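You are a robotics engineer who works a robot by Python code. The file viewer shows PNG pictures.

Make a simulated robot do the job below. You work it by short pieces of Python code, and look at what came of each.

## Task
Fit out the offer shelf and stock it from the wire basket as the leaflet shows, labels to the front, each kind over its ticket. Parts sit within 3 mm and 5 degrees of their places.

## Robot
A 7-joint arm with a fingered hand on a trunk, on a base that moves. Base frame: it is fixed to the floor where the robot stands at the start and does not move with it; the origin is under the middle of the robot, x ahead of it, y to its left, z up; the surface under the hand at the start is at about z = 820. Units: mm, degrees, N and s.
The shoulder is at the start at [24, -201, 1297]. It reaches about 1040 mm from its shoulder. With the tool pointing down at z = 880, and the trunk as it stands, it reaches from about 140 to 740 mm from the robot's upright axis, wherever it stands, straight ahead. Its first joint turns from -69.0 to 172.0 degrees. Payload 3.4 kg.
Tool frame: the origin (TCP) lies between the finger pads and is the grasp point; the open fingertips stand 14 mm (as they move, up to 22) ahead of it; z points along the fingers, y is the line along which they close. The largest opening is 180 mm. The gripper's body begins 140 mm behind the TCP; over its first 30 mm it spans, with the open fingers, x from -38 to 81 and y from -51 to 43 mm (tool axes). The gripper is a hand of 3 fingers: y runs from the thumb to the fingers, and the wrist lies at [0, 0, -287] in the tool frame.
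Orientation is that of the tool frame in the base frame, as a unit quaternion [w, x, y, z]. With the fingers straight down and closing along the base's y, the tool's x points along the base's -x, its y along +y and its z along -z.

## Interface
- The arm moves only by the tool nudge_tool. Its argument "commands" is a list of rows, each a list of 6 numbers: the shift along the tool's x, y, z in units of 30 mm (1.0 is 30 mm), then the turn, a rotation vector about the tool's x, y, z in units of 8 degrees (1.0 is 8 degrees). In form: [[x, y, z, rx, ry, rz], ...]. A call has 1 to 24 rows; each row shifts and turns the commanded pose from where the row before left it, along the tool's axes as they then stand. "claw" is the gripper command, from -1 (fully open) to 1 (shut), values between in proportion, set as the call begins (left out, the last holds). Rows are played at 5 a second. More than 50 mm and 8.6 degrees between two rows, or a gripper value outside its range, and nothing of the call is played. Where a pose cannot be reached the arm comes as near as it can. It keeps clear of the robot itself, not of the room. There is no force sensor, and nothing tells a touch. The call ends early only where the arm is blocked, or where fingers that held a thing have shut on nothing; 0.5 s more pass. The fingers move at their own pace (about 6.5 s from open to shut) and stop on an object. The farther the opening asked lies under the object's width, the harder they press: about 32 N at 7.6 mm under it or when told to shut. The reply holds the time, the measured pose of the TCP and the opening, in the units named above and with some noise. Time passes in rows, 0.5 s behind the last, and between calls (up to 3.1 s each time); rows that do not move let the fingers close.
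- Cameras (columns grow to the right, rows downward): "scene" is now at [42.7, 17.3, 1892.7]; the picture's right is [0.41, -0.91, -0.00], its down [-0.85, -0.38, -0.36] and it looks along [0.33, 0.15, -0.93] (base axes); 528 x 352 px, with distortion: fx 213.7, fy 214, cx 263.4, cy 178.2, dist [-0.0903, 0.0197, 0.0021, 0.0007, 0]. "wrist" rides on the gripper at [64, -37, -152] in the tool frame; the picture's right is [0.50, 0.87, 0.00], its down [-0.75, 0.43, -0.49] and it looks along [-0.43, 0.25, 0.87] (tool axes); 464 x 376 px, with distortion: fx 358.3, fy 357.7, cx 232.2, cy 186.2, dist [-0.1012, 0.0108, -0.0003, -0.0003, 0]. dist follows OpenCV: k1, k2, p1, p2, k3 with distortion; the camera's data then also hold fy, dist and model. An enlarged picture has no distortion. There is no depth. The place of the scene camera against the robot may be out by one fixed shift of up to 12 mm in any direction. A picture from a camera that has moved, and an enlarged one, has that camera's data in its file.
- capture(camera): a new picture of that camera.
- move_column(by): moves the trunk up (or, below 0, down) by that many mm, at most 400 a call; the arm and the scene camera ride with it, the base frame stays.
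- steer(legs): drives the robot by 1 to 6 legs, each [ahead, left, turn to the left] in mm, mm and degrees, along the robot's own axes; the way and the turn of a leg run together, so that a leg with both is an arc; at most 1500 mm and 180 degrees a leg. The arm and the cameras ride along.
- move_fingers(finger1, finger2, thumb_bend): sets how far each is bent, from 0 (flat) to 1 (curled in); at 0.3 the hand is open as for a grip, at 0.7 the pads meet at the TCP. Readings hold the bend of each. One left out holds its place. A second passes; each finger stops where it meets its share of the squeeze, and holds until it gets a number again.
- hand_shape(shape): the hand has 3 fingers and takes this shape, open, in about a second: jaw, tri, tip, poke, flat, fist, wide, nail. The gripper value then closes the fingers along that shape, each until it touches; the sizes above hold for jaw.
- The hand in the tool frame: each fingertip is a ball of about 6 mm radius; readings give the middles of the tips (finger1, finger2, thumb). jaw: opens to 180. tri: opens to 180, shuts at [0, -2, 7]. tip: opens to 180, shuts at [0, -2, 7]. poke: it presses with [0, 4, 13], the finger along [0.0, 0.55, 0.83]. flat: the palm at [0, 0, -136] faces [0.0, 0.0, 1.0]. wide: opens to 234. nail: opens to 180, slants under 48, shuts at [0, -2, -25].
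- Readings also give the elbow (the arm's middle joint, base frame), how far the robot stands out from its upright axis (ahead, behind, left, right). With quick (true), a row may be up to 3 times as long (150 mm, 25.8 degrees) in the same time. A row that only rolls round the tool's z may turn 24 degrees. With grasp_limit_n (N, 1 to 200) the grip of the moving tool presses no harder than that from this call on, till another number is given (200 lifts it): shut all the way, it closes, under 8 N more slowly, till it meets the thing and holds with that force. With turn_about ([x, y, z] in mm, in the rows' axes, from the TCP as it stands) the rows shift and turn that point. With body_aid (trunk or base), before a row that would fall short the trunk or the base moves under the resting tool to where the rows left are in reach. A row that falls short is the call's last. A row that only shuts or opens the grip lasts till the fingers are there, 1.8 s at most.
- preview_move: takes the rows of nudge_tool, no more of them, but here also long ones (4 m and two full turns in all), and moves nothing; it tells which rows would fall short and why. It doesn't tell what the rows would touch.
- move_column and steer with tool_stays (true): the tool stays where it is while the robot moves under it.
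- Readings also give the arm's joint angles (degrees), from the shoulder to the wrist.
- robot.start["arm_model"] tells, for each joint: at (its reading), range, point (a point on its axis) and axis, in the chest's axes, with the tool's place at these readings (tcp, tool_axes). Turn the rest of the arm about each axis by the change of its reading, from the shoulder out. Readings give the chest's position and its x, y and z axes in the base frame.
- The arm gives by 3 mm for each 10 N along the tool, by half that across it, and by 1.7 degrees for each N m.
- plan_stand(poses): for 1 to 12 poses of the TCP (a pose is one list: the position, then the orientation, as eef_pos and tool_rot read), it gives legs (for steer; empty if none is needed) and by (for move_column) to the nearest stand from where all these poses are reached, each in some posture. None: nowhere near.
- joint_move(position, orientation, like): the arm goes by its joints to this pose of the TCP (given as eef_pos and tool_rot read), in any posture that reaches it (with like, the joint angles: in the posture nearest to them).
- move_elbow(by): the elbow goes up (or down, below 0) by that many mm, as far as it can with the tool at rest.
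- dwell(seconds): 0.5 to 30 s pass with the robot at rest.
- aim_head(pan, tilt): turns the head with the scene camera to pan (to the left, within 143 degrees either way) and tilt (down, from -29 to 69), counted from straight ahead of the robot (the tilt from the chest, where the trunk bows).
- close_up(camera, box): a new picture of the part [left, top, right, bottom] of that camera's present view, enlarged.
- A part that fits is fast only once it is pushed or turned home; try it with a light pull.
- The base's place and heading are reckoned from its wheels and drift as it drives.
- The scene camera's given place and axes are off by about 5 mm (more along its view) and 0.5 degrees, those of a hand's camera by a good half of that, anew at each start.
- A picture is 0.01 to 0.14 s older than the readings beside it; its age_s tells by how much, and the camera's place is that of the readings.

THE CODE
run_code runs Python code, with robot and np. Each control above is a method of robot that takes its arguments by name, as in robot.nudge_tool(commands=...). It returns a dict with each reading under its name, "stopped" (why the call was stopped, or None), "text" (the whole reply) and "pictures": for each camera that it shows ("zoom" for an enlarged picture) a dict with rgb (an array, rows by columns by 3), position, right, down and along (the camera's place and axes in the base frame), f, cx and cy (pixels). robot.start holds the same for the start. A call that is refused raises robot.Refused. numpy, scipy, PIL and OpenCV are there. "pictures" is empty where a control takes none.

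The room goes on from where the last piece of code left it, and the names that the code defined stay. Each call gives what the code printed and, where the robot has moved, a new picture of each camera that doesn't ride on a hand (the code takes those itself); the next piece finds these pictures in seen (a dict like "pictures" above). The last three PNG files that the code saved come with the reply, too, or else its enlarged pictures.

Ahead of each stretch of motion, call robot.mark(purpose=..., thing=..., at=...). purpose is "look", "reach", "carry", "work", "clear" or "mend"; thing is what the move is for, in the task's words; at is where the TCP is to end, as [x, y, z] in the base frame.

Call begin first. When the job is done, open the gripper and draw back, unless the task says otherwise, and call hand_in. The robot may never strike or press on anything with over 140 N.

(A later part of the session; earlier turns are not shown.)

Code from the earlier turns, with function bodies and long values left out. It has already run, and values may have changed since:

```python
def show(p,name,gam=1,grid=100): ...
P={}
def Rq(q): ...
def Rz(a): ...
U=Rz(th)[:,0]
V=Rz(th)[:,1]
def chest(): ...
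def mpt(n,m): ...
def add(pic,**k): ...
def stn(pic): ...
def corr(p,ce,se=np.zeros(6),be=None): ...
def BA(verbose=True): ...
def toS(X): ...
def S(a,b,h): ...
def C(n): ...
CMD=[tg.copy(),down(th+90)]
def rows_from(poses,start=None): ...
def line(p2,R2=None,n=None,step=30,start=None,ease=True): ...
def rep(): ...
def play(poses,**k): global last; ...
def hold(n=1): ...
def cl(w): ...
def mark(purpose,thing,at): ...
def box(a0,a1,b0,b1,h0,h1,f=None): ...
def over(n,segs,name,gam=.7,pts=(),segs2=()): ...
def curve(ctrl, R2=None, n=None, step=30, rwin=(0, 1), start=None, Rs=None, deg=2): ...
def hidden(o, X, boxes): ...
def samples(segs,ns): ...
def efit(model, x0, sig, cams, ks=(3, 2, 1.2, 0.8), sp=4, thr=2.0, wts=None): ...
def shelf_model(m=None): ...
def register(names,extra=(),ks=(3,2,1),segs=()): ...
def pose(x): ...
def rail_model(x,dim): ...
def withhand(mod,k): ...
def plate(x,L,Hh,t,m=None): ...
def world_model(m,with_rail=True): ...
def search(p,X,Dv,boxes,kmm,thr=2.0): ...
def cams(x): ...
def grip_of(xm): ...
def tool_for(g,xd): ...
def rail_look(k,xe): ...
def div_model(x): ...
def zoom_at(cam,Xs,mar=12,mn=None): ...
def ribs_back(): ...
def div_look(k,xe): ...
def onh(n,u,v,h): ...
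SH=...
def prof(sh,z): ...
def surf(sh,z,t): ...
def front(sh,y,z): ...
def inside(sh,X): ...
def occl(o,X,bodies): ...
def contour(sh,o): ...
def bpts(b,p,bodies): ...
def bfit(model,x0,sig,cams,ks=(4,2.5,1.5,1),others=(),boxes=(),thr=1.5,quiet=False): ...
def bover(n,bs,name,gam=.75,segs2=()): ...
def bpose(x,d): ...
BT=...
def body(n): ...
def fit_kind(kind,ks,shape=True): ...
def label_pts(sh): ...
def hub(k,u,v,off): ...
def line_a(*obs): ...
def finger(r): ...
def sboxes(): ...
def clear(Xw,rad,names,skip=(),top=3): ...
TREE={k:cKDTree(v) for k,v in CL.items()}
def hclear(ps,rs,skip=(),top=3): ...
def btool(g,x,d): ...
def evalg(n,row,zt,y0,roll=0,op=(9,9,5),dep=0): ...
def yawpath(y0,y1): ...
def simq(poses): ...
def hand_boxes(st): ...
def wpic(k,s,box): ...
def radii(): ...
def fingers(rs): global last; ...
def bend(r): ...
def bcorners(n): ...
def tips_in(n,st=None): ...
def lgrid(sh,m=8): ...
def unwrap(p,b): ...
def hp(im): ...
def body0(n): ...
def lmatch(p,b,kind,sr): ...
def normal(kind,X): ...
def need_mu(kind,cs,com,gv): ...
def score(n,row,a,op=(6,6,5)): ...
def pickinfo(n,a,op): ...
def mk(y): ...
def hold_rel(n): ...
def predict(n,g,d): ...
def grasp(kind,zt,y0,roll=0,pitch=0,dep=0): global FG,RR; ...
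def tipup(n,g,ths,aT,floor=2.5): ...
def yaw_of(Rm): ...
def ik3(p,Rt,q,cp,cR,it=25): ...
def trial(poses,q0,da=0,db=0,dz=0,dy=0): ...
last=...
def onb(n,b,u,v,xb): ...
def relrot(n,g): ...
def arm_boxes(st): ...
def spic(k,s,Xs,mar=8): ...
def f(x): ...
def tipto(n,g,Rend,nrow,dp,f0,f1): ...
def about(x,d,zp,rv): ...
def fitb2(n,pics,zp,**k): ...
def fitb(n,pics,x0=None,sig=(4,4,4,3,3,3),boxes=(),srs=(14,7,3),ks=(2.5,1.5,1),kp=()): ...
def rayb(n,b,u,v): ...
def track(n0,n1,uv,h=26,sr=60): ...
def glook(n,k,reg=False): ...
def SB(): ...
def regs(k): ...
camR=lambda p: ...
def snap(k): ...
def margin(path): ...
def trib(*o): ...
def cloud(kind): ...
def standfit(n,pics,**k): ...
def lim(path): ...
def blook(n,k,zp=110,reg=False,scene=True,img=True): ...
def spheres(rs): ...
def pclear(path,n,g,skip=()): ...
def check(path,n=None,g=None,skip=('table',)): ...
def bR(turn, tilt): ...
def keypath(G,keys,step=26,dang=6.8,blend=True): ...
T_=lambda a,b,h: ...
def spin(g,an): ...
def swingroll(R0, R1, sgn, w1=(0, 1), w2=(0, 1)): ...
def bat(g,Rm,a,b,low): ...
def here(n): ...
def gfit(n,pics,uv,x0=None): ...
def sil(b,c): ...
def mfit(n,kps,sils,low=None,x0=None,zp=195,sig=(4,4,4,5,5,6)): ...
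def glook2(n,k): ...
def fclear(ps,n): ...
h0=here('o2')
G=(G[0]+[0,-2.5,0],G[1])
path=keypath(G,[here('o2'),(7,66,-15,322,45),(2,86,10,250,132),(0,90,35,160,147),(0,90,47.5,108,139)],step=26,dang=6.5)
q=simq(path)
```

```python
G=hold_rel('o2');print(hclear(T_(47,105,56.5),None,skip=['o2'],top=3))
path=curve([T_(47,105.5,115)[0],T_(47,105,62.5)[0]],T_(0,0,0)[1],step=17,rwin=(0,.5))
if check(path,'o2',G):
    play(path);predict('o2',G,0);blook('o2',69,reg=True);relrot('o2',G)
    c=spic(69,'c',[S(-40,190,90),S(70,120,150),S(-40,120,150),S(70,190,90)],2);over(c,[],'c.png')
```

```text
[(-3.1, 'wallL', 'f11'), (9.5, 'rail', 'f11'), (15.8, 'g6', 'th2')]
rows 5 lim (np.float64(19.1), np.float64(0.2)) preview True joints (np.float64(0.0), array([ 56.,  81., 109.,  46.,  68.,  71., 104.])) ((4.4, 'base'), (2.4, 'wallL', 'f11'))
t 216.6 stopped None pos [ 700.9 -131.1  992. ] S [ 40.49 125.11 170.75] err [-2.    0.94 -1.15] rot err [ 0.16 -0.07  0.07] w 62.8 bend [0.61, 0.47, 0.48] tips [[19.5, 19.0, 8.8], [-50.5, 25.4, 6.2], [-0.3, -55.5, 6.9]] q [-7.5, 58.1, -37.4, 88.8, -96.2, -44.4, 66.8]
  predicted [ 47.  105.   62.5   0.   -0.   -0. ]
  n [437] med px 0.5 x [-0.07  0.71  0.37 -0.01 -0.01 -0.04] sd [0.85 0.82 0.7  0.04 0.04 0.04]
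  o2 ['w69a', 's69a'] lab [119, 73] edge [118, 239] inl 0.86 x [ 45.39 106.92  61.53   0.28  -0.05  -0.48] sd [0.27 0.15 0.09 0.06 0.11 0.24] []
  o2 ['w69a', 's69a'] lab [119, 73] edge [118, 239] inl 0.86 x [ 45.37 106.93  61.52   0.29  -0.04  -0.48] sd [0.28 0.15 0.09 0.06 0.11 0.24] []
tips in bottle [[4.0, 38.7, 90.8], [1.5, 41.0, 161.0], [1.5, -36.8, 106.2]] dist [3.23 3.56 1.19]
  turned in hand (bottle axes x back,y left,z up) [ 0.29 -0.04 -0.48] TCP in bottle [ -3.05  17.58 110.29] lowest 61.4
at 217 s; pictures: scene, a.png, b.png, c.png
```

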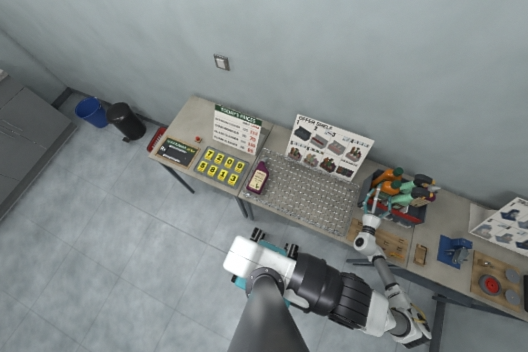

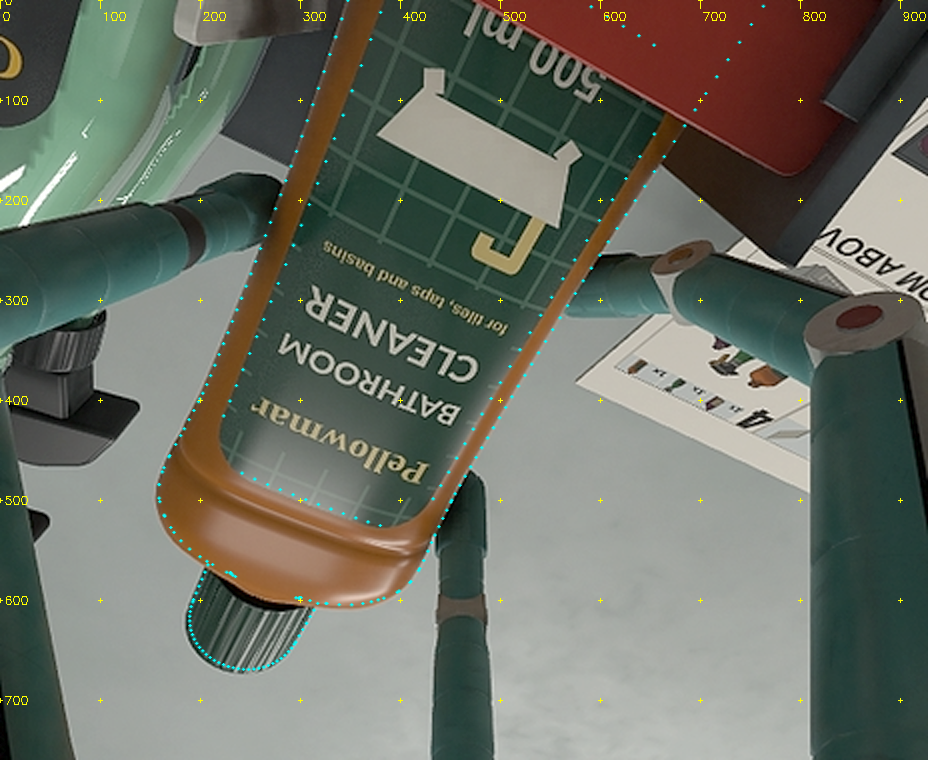

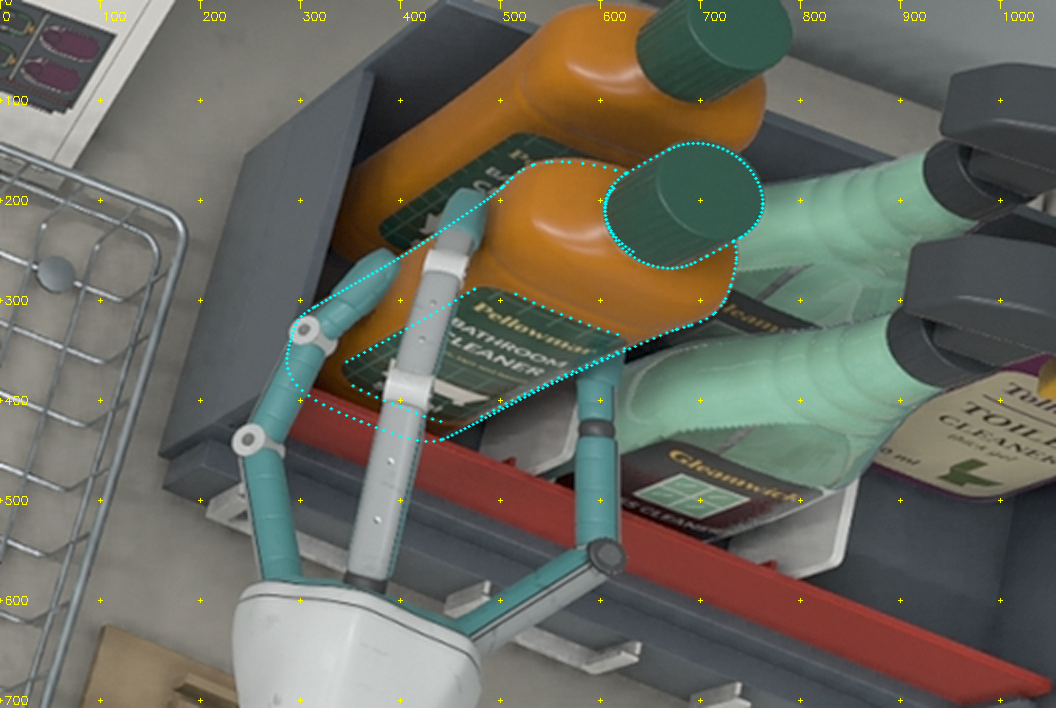

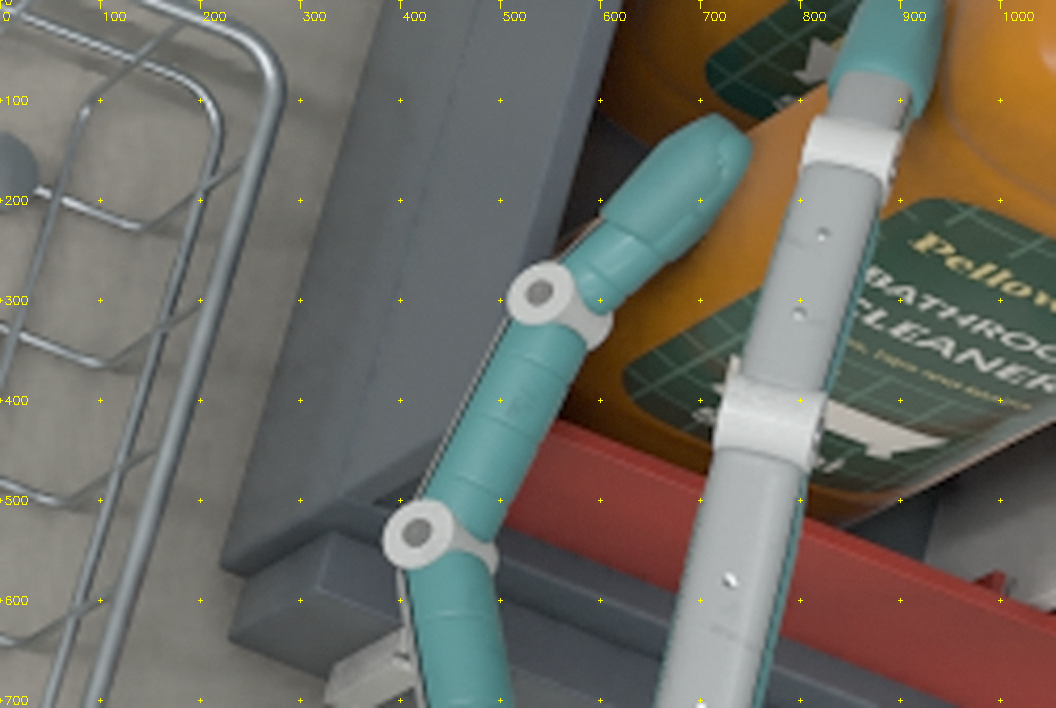

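```python
G=hold_rel('o2')
play(line(*T_(47,105.6,56.2),n=2));predict('o2',G,0);BT['o2'][1][2]=58.1
mark('clear','orange bathroom cleaner',CMD[0]-70*U+[0,10,15])
fingers([29.5,66,66])
snap(70);a=wpic(70,'a',[0,0,463,375]);b=spic(70,'a',np.r_[bcorners('o2'),[S(0,0,58),S(0,160,58)]],10);regs(70)
BT['o2'][1]=standfit('o2',[a,b]);BT['o2'][1][2]=56.6;tips_in('o2');bover(a,[body('o2')],'a.png');bover(b,[body('o2')],'b.png')
p0=toS(CMD[0])
for d in([0,0,0],[0,3,4],[-5,6,8],[-18,8,11],[-40,12,15]):print(d,fclear((S(*(p0+d)),CMD[1]),'o2'),hclear((S(*(p0+d)),CMD[1]),None,skip=['o2'],top=1))
```

```text
t 217.6 stopped None pos [ 703.2 -131.5  991. ] S [ 42.74 124.49 169.75] err [-1.33  1.18  3.26] rot err [0.61 0.15 0.09] w 63.8 bend [0.6, 0.46, 0.48] tips [[20.8, 19.2, 8.2], [-52.6, 32.7, 6.9], [-0.3, -55.5, 6.9]] q [-6.8, 58.4, -37.8, 88.0, -96.9, -43.7, 68.4]
  predicted [ 47.  105.6  56.2   0.   -0.    0. ]
t 219.1 stopped None pos [ 704.1 -138.7  986.1] S [ 42.94 117.23 164.85] err [-0.43 -6.02 -1.64] rot err [-1.   -0.1   0.73] w 72.0 bend [0.62, 0.43, 0.45] tips [[17.7, 17.2, 6.0], [-56.3, 35.5, 7.8], [-0.1, -68.3, 6.5]] q [-6.5, 58.6, -38.3, 87.0, -98.4, -43.9, 68.6]
   radii [24.68 66.56 68.3 ] asked [29.5, 66, 66]
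  n [456] med px 0.49 x [-0.11  0.58  0.33 -0.01 -0.01 -0.02] sd [0.85 0.8  0.7  0.04 0.04 0.04]
  o2 ['w70a', 's70a'] lab [15, 0] edge [43, 147] inl 0.56 x [51.54 97.86 58.1   0.01  0.    2.24] sd [0.2  0.14 0.05 0.03 0.03 0.5 ] []
  o2 ['w70a', 's70a'] lab [106, 61] edge [120, 225] inl 0.65 x [48.92 88.94 57.31 -0.41  0.    8.67] sd [0.11 0.15 0.07 0.06 0.03 0.22] []
tips in bottle [[6.8, 45.7, 91.2], [11.2, 60.6, 165.8], [-5.3, -39.6, 105.7]] dist [10.26 23.05  4.02]
[0, 0, 0] [(-2.2, 'wallL', 'f11'), (20.8, 'o2', 'f22'), (-6.9, 'o2', 'th2')] [(-2.2, 'wallL', 'f11')]
[0, 3, 4] [(1.6, 'wallL', 'f11'), (23.3, 'o2', 'f22'), (-6.8, 'o2', 'th2')] [(1.6, 'wallL', 'f11')]
[-5, 6, 8] [(6.7, 'wallL', 'f11'), (26.0, 'o2', 'f22'), (-6.2, 'o2', 'th2')] [(6.7, 'wallL', 'f11')]
[-18, 8, 11] [(12.8, 'wallL', 'f11'), (29.4, 'o2', 'f22'), (-5.1, 'o2', 'th2')] [(12.8, 'wallL', 'f11')]
[-40, 12, 15] [(24.5, 'wallL', 'f12'), (39.7, 'o2', 'f22'), (11.3, 'o2', 'th2')] [(24.5, 'wallL', 'f12')]
at 219 s; pictures: scene, a.png, b.png
```

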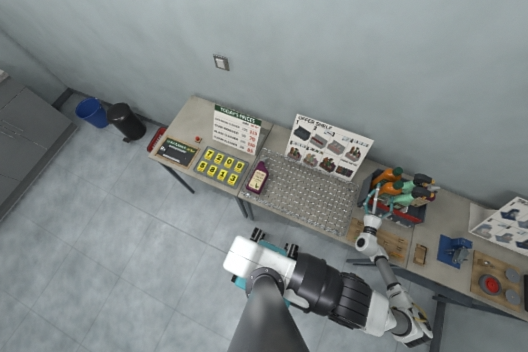

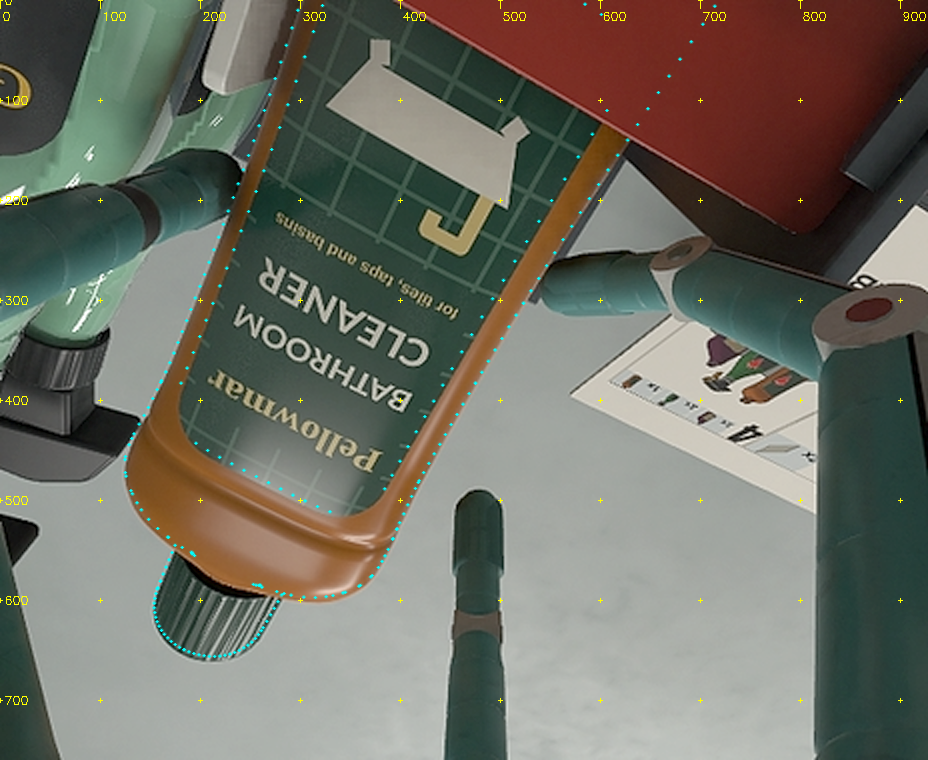

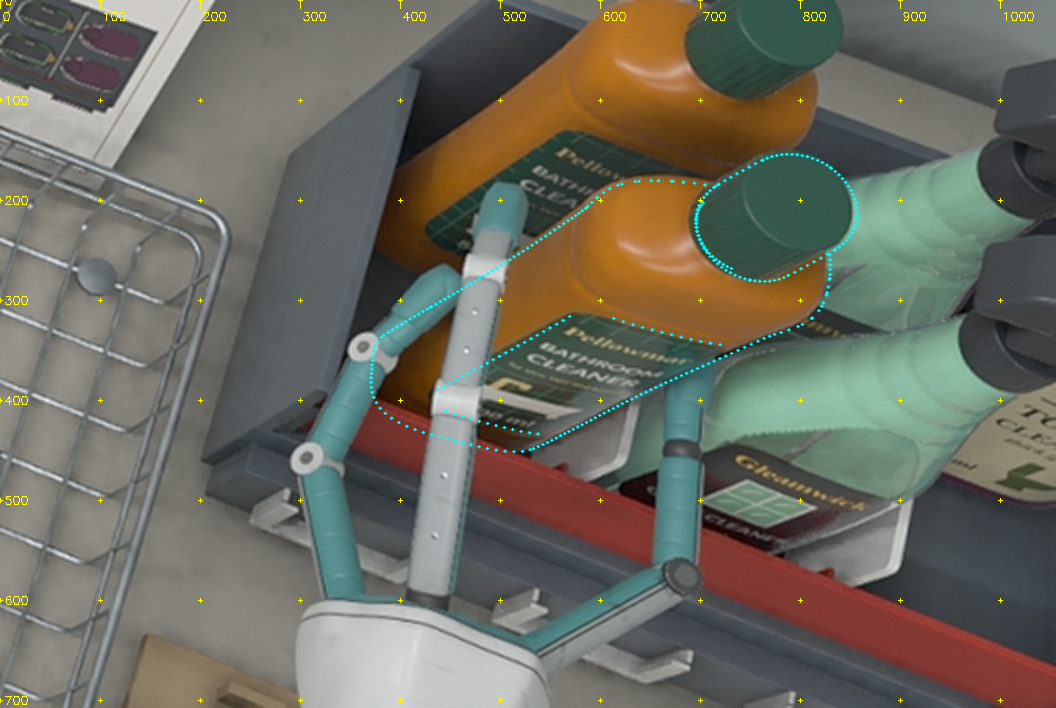

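```python
x=BT['o2'][1].copy()
for i in range(3):x=fitb('o2',['w70a','s70a'],x0=x,sig=(6,6,3,4,4,5),boxes=SB())
BT['o2'][1]=x;tips_in('o2');relrot('o2',G);bover('w70a',[body('o2'),body('g6')],'a.png',segs2=shelf_model()[0]);bover('s70a',[body('o2'),body('g6')],'b.png',segs2=shelf_model()[0])
act=(np.array(last['eef_pos']),Rq(last['tool_rot']));print(fclear(act,'o2'),hclear(act,None,top=5))
c=wpic(70,'c',[260,60,463,230]);show(P[c],'c.png')
```

```text
o2 ['w70a', 's70a'] lab [106, 60] edge [118, 226] inl 0.65 x [48.59 88.66 57.18 -0.52  0.11  8.51] sd [0.26 0.15 0.09 0.06 0.11 0.23] []
  o2 ['w70a', 's70a'] lab [106, 60] edge [118, 226] inl 0.65 x [48.59 88.66 57.18 -0.52  0.11  8.53] sd [0.26 0.15 0.09 0.06 0.11 0.23] []
  o2 ['w70a', 's70a'] lab [106, 60] edge [118, 226] inl 0.65 x [48.59 88.66 57.18 -0.52  0.11  8.54] sd [0.26 0.15 0.09 0.06 0.11 0.23] []
tips in bottle [[6.9, 45.1, 91.0], [11.0, 59.4, 165.8], [-5.1, -40.3, 104.8]] dist [ 9.7  21.81  4.78]
  turned in hand (bottle axes x back,y left,z up) [-0.52  0.11  8.54] TCP in bottle [  0.25  33.85 109.62] lowest 56.9
[(0.8, 'wallL', 'f11'), (15.0, 'o2', 'f22'), (-2.0, 'o2', 'th2')] [(-2.0, 'o2', 'th2'), (0.1, 'g6', 'th2'), (0.8, 'wallL', 'f11'), (8.8, 'rail', 'f11'), (22.2, 'divL', 'th2')]
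at 219 s; pictures: a.png, b.png, c.png
```

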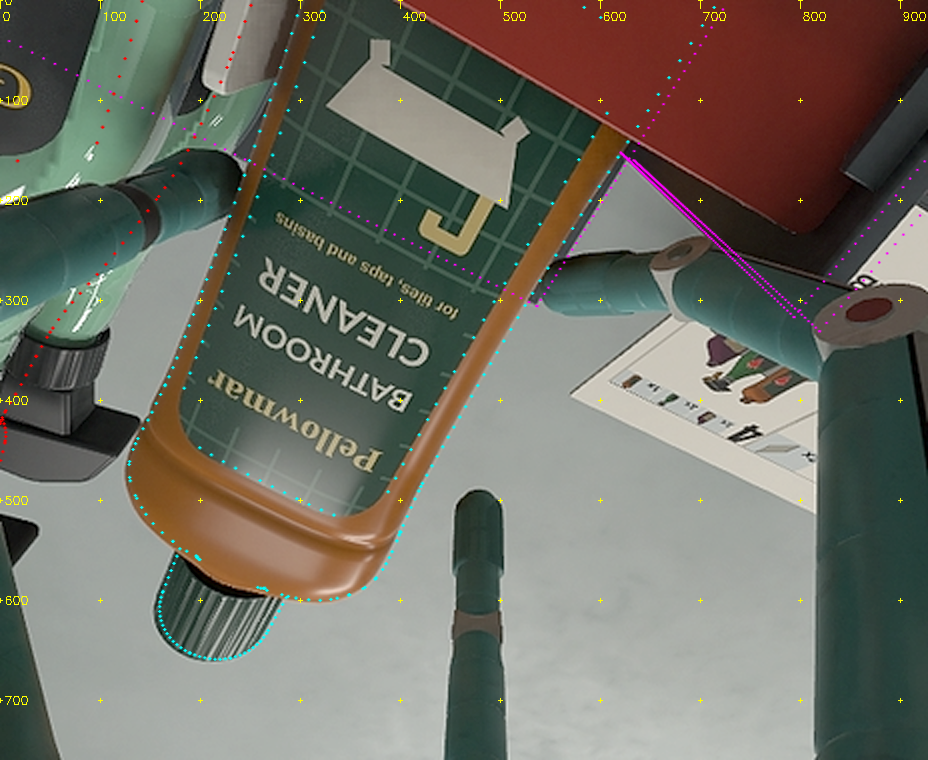

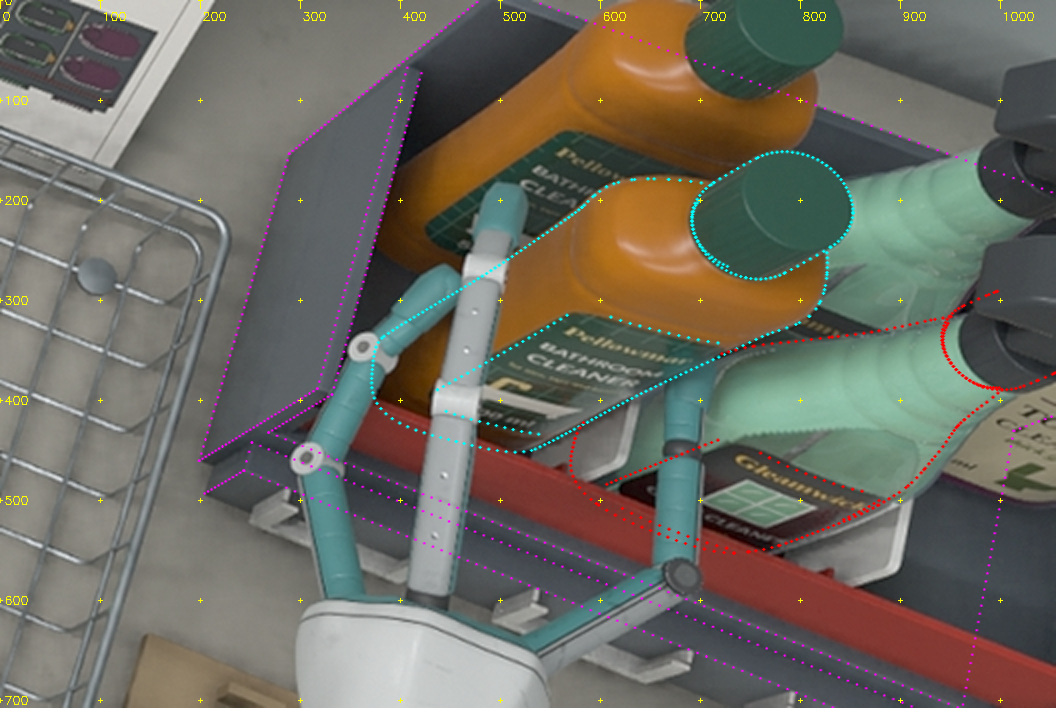

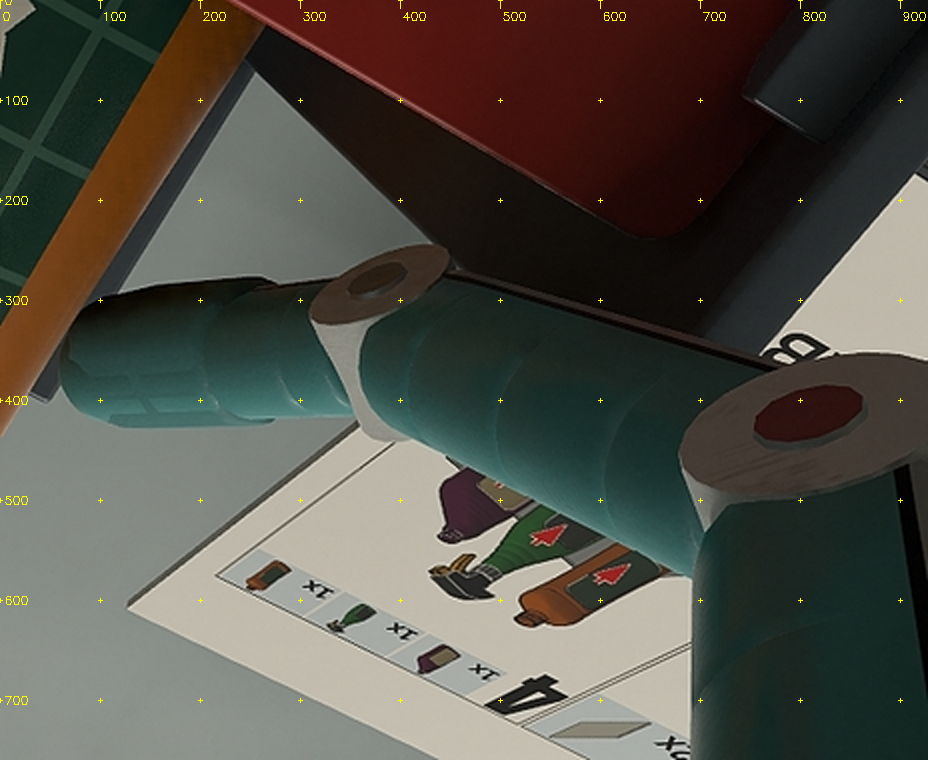

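```python
BT['o2'][1][2:5]=[56.8,0,0]
th=act[0]+act[1]@np.array(last['fingertips'][2]);Rn=Rz(3)@CMD[1]
tg=(th+[0,0,18]+2*U-0.5*V-Rn@np.array(last['fingertips'][2]),Rn)
path=[(CMD[0]+[0,0,5]-3.5*V,Rz(.5)@CMD[1]),(CMD[0]+[0,0,11]-5.5*V+U,Rz(2)@CMD[1]),tg]
for p in path:print(toS(p[0]),hclear(p,None,top=4))
mark('mend','orange bathroom cleaner',tg[0])
play(path)
snap(71);a=wpic(71,'a',[0,0,463,375]);b=spic(71,'a',np.r_[bcorners('o2'),bcorners('g6'),[S(0,0,58),S(0,160,58)]],8);regs(71)
for n in('o2','g6'):
    x=BT[n][1].copy()
    for i in range(2):x=fitb(n,[a,b],x0=x,sig=(6,6,3,4,4,5),boxes=SB(),ks=(4,2.5,1.5,1))
    BT[n][1]=x
tips_in('o2');bover(a,[body('o2'),body('g6')],'a.png');bover(b,[body('o2'),body('g6')],'b.png')
```

```text
[ 43.95 119.68 171.49] [(-5.1, 'o2', 'th2'), (3.5, 'g6', 'th2'), (3.7, 'wallL', 'f11'), (15.6, 'rail', 'f11')]
[ 44.95 117.68 177.49] [(-3.2, 'o2', 'th2'), (2.2, 'g6', 'th2'), (10.3, 'wallL', 'f11'), (21.3, 'rail', 'f11')]
[ 42.25 116.36 184.05] [(-2.5, 'o2', 'th2'), (3.0, 'g6', 'th2'), (17.7, 'wallL', 'f11'), (28.5, 'rail', 'f11')]
t 221.0 stopped None pos [ 704.4 -140.3 1006. ] S [ 43.08 115.61 184.75] err [ 0.9  -0.66  0.7 ] rot err [ 0.23 -0.1  -0.24] w 71.8 bend [0.6, 0.43, 0.45] tips [[25.8, 14.7, 7.5], [-56.7, 34.1, 7.2], [-0.1, -68.3, 6.5]] q [-6.6, 62.5, -38.2, 88.8, -99.2, -43.1, 73.1]
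  n [459] med px 0.51 x [-0.1   0.5   0.33 -0.01 -0.   -0.03] sd [0.85 0.78 0.7  0.04 0.04 0.04]
  o2 ['w71a', 's71a'] lab [106, 25] edge [136, 220] inl 0.86 x [49.62 89.78 56.99 -0.31 -0.12  8.86] sd [0.32 0.15 0.09 0.06 0.12 0.2 ] []
  o2 ['w71a', 's71a'] lab [106, 25] edge [136, 220] inl 0.86 x [49.62 89.78 56.99 -0.31 -0.12  8.85] sd [0.32 0.15 0.09 0.06 0.12 0.2 ] []
  g6 ['w71a', 's71a'] lab [0, 14] edge [13, 207] inl 0.87 x [46.85 -6.06 59.87 -0.25 -0.45 -0.9 ] sd [0.33 0.29 0.29 0.13 0.13 0.31] []
  g6 ['w71a', 's71a'] lab [0, 14] edge [13, 207] inl 0.88 x [46.88 -6.08 59.88 -0.26 -0.46 -0.9 ] sd [0.34 0.3  0.29 0.13 0.13 0.32] []
tips in bottle [[7.0, 41.2, 103.1], [8.6, 55.1, 186.7], [-3.7, -42.6, 123.5]] dist [ 5.77 15.32  6.71]
at 221 s; pictures: scene, a.png, b.png
```

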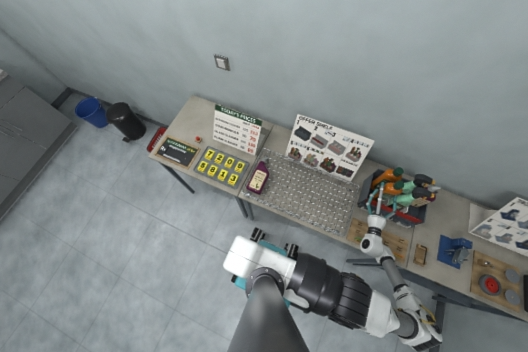

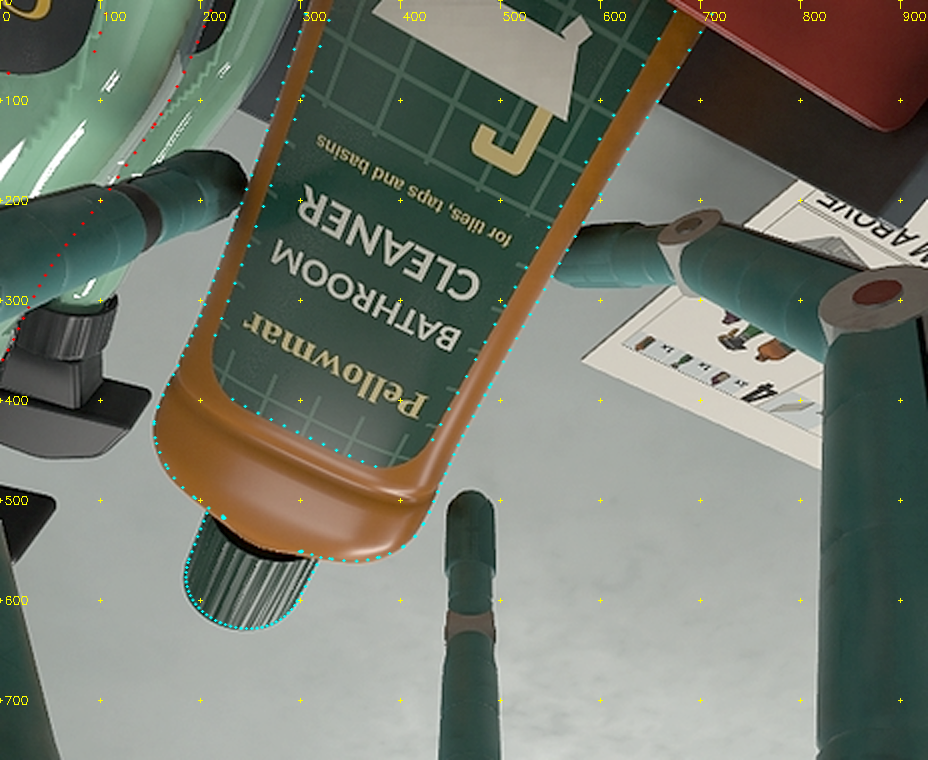

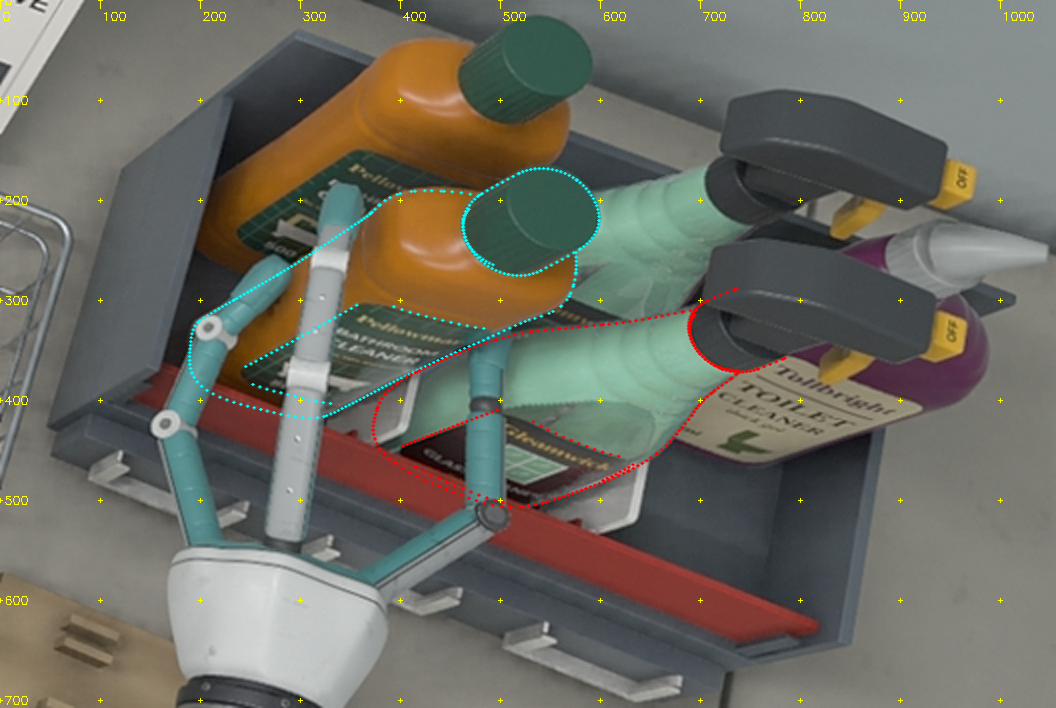

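```python
BT['g6'][1]=standfit('g6',['s71a']);G=hold_rel('o2')
def touch_r(n,an):
    for r in np.arange(95,5,-.5):
        X=G[0]+G[1]@Rz(an)@[r,0,7.5]
        if TREE[n[0]].query(X)[0]<5 or inside(SH[n[0]],X[None])[0]:return r,X.round(1)
t=[touch_r('o2',an) for an in(30,150,-90)];print(t);r=np.array([a[0] for a in t])
fingers([None,r[1]+2,None])
fingers(r-[4,5,9])
blook('o2',72,reg=True);relrot('o2',G)
```

```text
g6 ['s71a'] lab [11] edge [204] inl 0.84 x [46.51 -6.   58.1  -0.   -0.01 -0.8 ] sd [0.15 0.16 0.05 0.03 0.03 0.33] []
  g6 ['s71a'] lab [11] edge [208] inl 0.83 x [46.5  -6.05 58.1  -0.   -0.02 -0.8 ] sd [0.15 0.16 0.05 0.03 0.03 0.33] []
[(np.float64(26.5), array([  6. ,  40.4, 105.1])), (np.float64(37.0), array([  6.5,  42.2, 160.3])), (np.float64(67.0), array([ -3. , -40.6, 123.1]))]
t 222.0 stopped None pos [ 704.1 -140.4 1005.9] S [ 42.78 115.54 184.65] err [ 0.6  -0.76  0.6 ] rot err [ 0.07 -0.12 -0.08] w 72.0 bend [0.6, 0.55, 0.45] tips [[25.8, 14.7, 7.5], [-34.3, 19.5, 6.8], [-0.1, -68.3, 6.5]] q [-6.6, 62.5, -38.2, 88.8, -99.2, -43.2, 73.2]
   radii [29.69 39.46 68.3 ] asked [None, np.float64(39.0), None]
t 224.0 stopped None pos [ 703.7 -139.5 1005.3] S [ 42.46 116.47 184.05] err [0.2  0.14 0.  ] rot err [ 0.04  0.21 -0.07] w 64.4 bend [0.64, 0.58, 0.45] tips [[15.8, 13.9, 6.7], [-30.6, 14.5, 5.0], [-0.6, -64.6, 7.3]] q [-6.7, 62.5, -38.1, 89.1, -98.8, -43.0, 72.6]
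   radii [21.04 33.86 64.6 ] asked [22.5 32.  58. ]
  n [458] med px 0.48 x [-0.13  0.62  0.36 -0.02 -0.   -0.01] sd [0.85 0.79 0.7  0.04 0.04 0.04]
  o2 ['w72a', 's72a'] lab [107, 24] edge [123, 227] inl 0.83 x [50.26 98.13 59.49  3.23 -1.06 11.91] sd [0.26 0.15 0.08 0.06 0.1  0.19] []
  o2 ['w72a', 's72a'] lab [107, 24] edge [123, 227] inl 0.83 x [50.28 98.14 59.49  3.23 -1.07 11.92] sd [0.26 0.15 0.08 0.06 0.1  0.19] []
tips in bottle [[7.7, 38.9, 107.4], [7.2, 39.6, 153.9], [-4.3, -38.7, 123.8]] dist [3.59 2.96 2.73]
  turned in hand (bottle axes x back,y left,z up) [ 3.46 -1.23  3.06] TCP in bottle [ -1.07  26.19 123.38] lowest 57.8
at 224 s; pictures: scene, a.png, b.png
```

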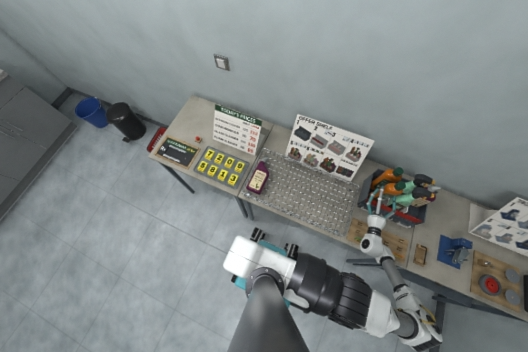

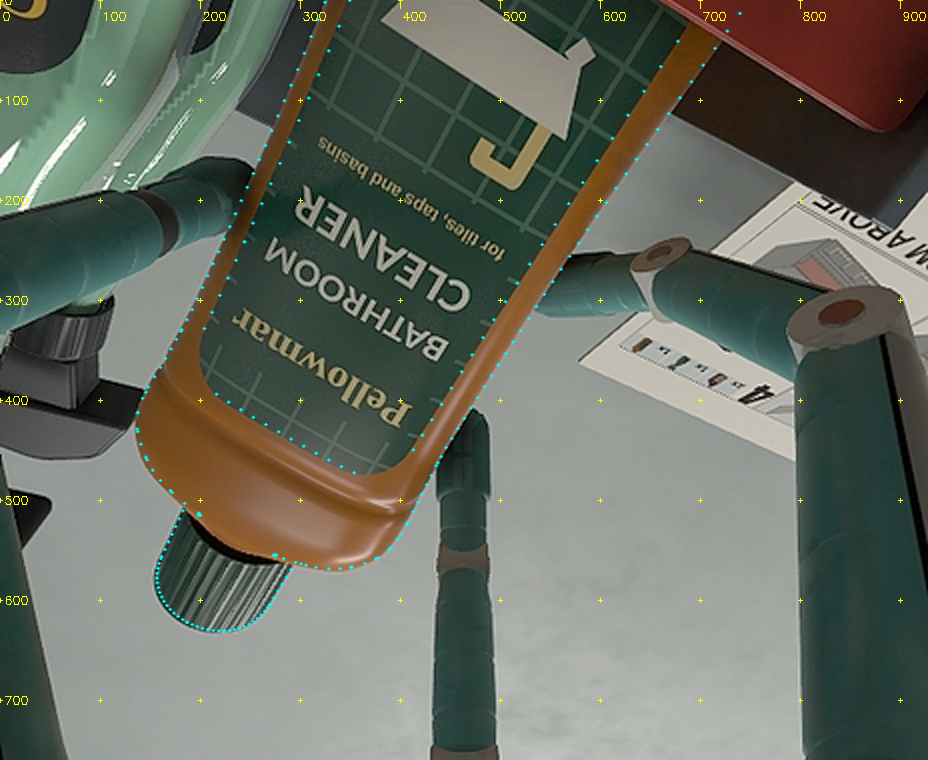

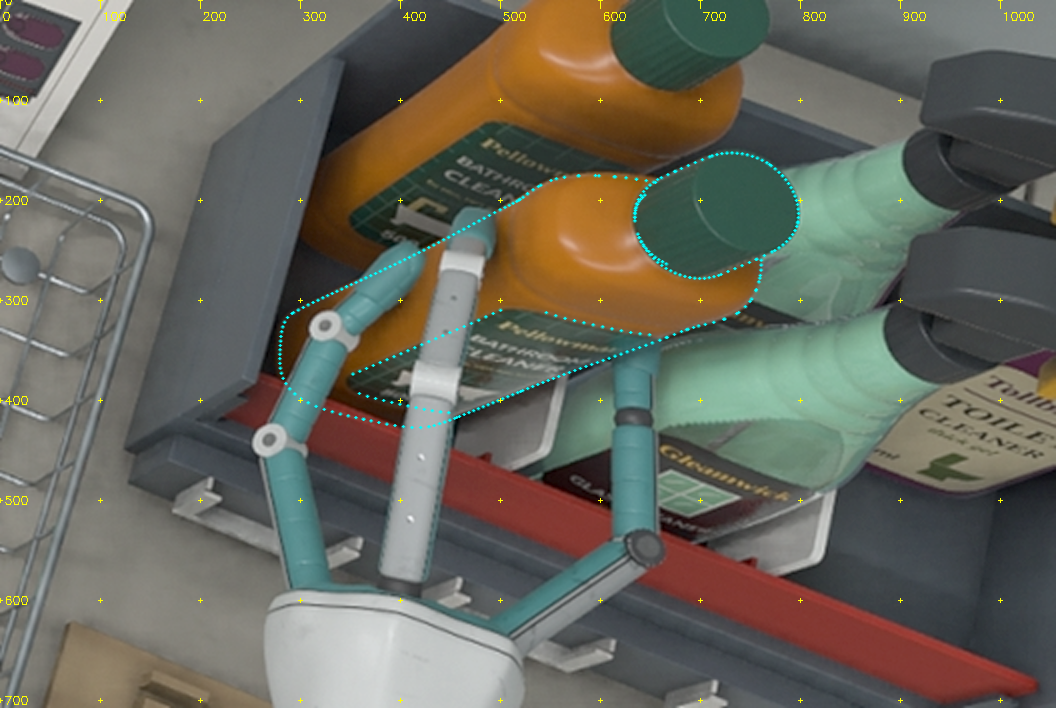

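```python
G=hold_rel('o2');c1=hclear(T_(47.5,105.9,56.5),None,skip=['o2'],top=2);c2=hclear(T_(47.5,105.9,56.5),np.array([30,50,72.]),skip=['o2'],top=2);print(c1,c2)
path=curve([T_(49,100,63)[0],T_(47.5,105.9,61)[0]],T_(0,0,0)[1],n=3)
if c1[0][0]>3 and check(path,'o2',G):
    play(path);predict('o2',G,0);blook('o2',73,reg=True);relrot('o2',G)
```

```text
[(10.1, 'wallL', 'f11'), (22.5, 'rail', 'f11')] [(4.9, 'wallL', 'f11'), (16.8, 'rail', 'f11')]
rows 3 lim (np.float64(5.6), np.float64(5.1)) preview True joints (np.float64(0.0), array([ 57.,  75., 110.,  50.,  70.,  69., 107.])) ((1.4, 'base'), (14.3, 'wallL', 'f11'))
t 225.1 stopped None pos [ 707.5 -122.7 1005.7] S [ 47.87 132.83 184.45] err [1.36 0.87 0.07] rot err [0.46 0.27 0.11] w 64.5 bend [0.64, 0.58, 0.45] tips [[14.9, 14.1, 6.8], [-30.6, 14.5, 5.0], [-0.6, -64.6, 7.3]] q [-9.5, 51.7, -33.7, 94.3, -82.8, -46.1, 44.3]
  predicted [ 47.5 105.9  61.    0.   -0.    0. ]
  n [407] med px 0.49 x [-0.04  0.69  0.41 -0.02 -0.   -0.03] sd [0.86 0.83 0.7  0.04 0.04 0.05]
  o2 ['w73a', 's73a'] lab [107, 47] edge [88, 229] inl 0.71 x [ 50.22 108.48  61.18   0.73  -0.92   1.87] sd [0.28 0.16 0.09 0.06 0.1  0.22] []
  o2 ['w73a', 's73a'] lab [107, 49] edge [87, 229] inl 0.72 x [ 50.21 108.47  61.18   0.72  -0.91   1.87] sd [0.29 0.16 0.09 0.06 0.1  0.22] []
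tips in bottle [[9.3, 38.4, 107.7], [9.3, 39.2, 153.2], [-5.0, -38.8, 123.9]] dist [3.29 3.04 2.95]
  turned in hand (bottle axes x back,y left,z up) [ 0.72 -0.91  1.87] TCP in bottle [ -1.02  25.25 122.93] lowest 60.7
at 225 s; pictures: scene, a.png, b.png
```

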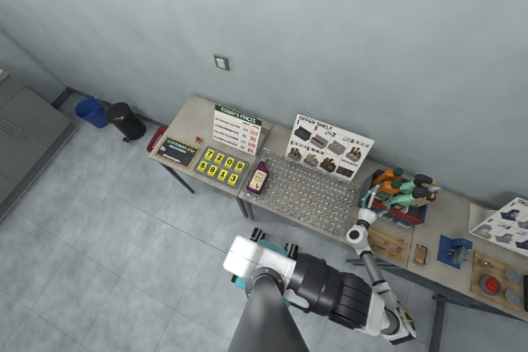

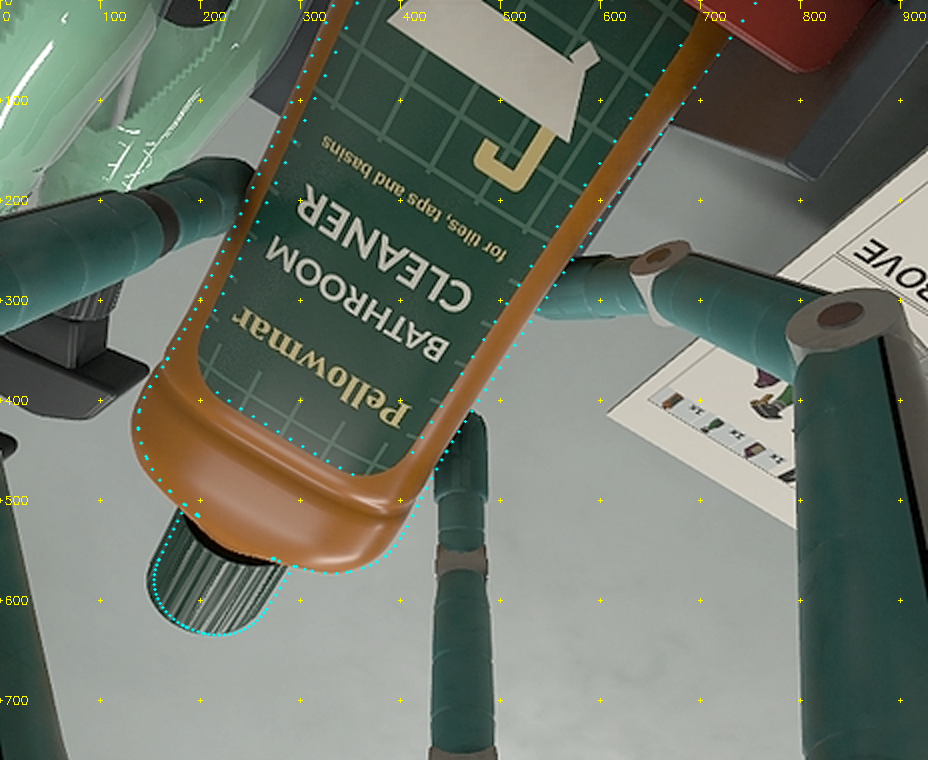

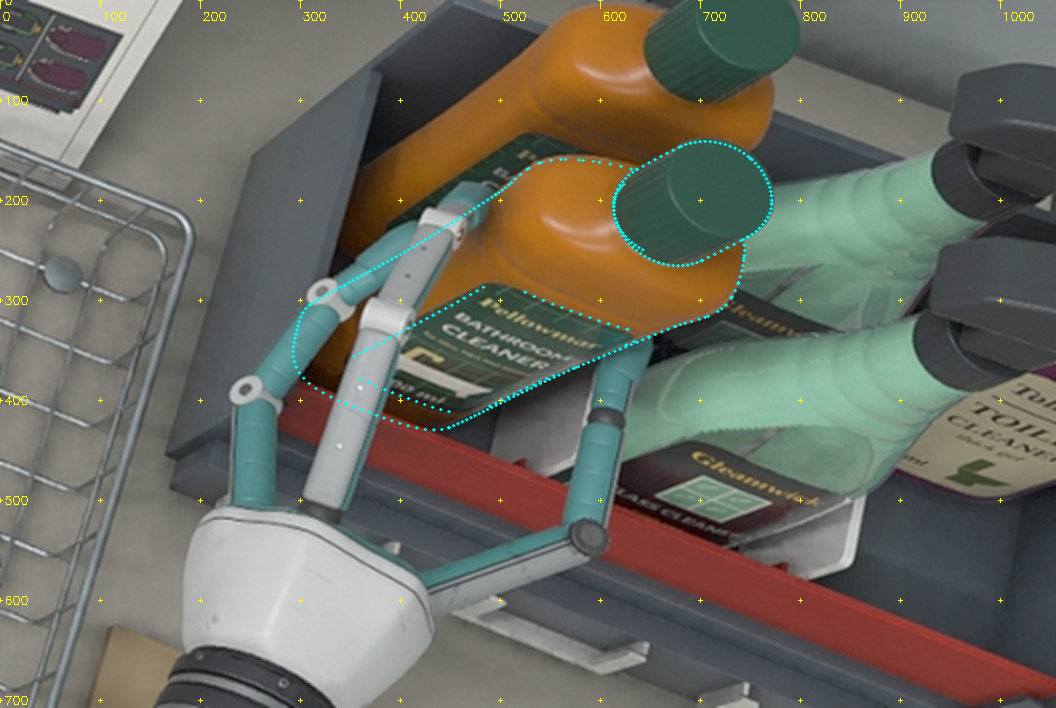

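```python
G=hold_rel('o2');tg=T_(47.6,106.2,56.5);print(hclear(tg,np.array([28,50,73.]),skip=['o2'],top=2))
play(line(*tg,n=2));predict('o2',G,0);BT['o2'][1][2]=58.1
mark('clear','orange bathroom cleaner',CMD[0]-70*U+[0,20,15])
fingers([28,48,71])
snap(74);a=wpic(74,'a',[0,0,463,375]);b=spic(74,'a',np.r_[bcorners('o2'),[S(0,0,58),S(0,160,58)]],10);regs(74)
BT['o2'][1]=standfit('o2',[a,b]);BT['o2'][1][2]=56.6;tips_in('o2');bover(a,[body('o2')],'a.png');bover(b,[body('o2')],'b.png')
p0=toS(CMD[0])
for d in([0,0,0],[-2,3,2],[-8,7,5],[-20,10,8],[-42,15,12]):print(d,fclear((S(*(p0+d)),CMD[1]),'o2'),hclear((S(*(p0+d)),CMD[1]),None,skip=['o2'],top=1))
```

```text
[(5.5, 'wallL', 'f11'), (17.5, 'rail', 'f11')]
t 226.2 stopped None pos [ 706.7 -123.2 1003.6] S [ 47.02 132.41 182.35] err [0.35 1.   2.92] rot err [0.38 0.02 0.44] w 65.8 bend [0.61, 0.58, 0.46] tips [[21.3, 16.9, 8.4], [-26.7, 21.7, 9.2], [0.3, -61.9, 7.5]] q [-9.5, 50.4, -33.4, 94.5, -81.2, -46.9, 40.9]
  predicted [ 47.6 106.2  56.5  -0.    0.   -0. ]
t 227.6 stopped None pos [ 706.3 -124.8 1003.3] S [ 46.47 130.85 182.05] err [-0.05 -0.6   2.62] rot err [0.06 0.12 0.29] w 70.8 bend [0.6, 0.51, 0.41] tips [[24.3, 15.2, 7.9], [-40.5, 25.1, 9.1], [-0.1, -68.2, 8.2]] q [-9.6, 50.4, -33.5, 94.3, -81.0, -46.9, 40.6]
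   radii [28.66 47.65 68.2 ] asked [28, 48, 71]
  n [403] med px 0.5 x [ 0.    0.67  0.37 -0.01 -0.01 -0.04] sd [0.86 0.83 0.7  0.04 0.04 0.05]
  o2 ['w74a', 's74a'] lab [103, 101] edge [119, 246] inl 0.64 x [43.63 95.76 57.69 -0.35 -0.01  3.31] sd [0.11 0.15 0.07 0.06 0.03 0.19] []
  o2 ['w74a', 's74a'] lab [103, 101] edge [119, 247] inl 0.65 x [43.63 95.75 57.69 -0.36 -0.01  3.33] sd [0.11 0.15 0.07 0.06 0.03 0.2 ] []
tips in bottle [[15.4, 47.5, 100.7], [21.4, 57.2, 165.2], [-4.1, -33.2, 126.3]] dist [13.54 22.65  2.81]
[0, 0, 0] [(5.8, 'wallL', 'f11'), (16.4, 'o2', 'f22'), (-7.2, 'o2', 'th2')] [(5.8, 'wallL', 'f11')]
[-2, 3, 2] [(9.1, 'wallL', 'f11'), (18.6, 'o2', 'f22'), (-6.4, 'o2', 'th2')] [(9.1, 'wallL', 'f11')]
[-8, 7, 5] [(13.4, 'o2', 'f12'), (21.2, 'o2', 'f22'), (-5.7, 'o2', 'th2')] [(13.7, 'wallL', 'f11')]
[-20, 10, 8] [(16.9, 'o2', 'f12'), (23.9, 'o2', 'f22'), (-4.3, 'o2', 'th2')] [(18.2, 'wallL', 'f11')]
[-42, 15, 12] [(27.5, 'o2', 'f12'), (32.1, 'o2', 'f22'), (16.1, 'o2', 'th2')] [(27.7, 'wallL', 'f12')]
at 228 s; pictures: scene, a.png, b.png
```

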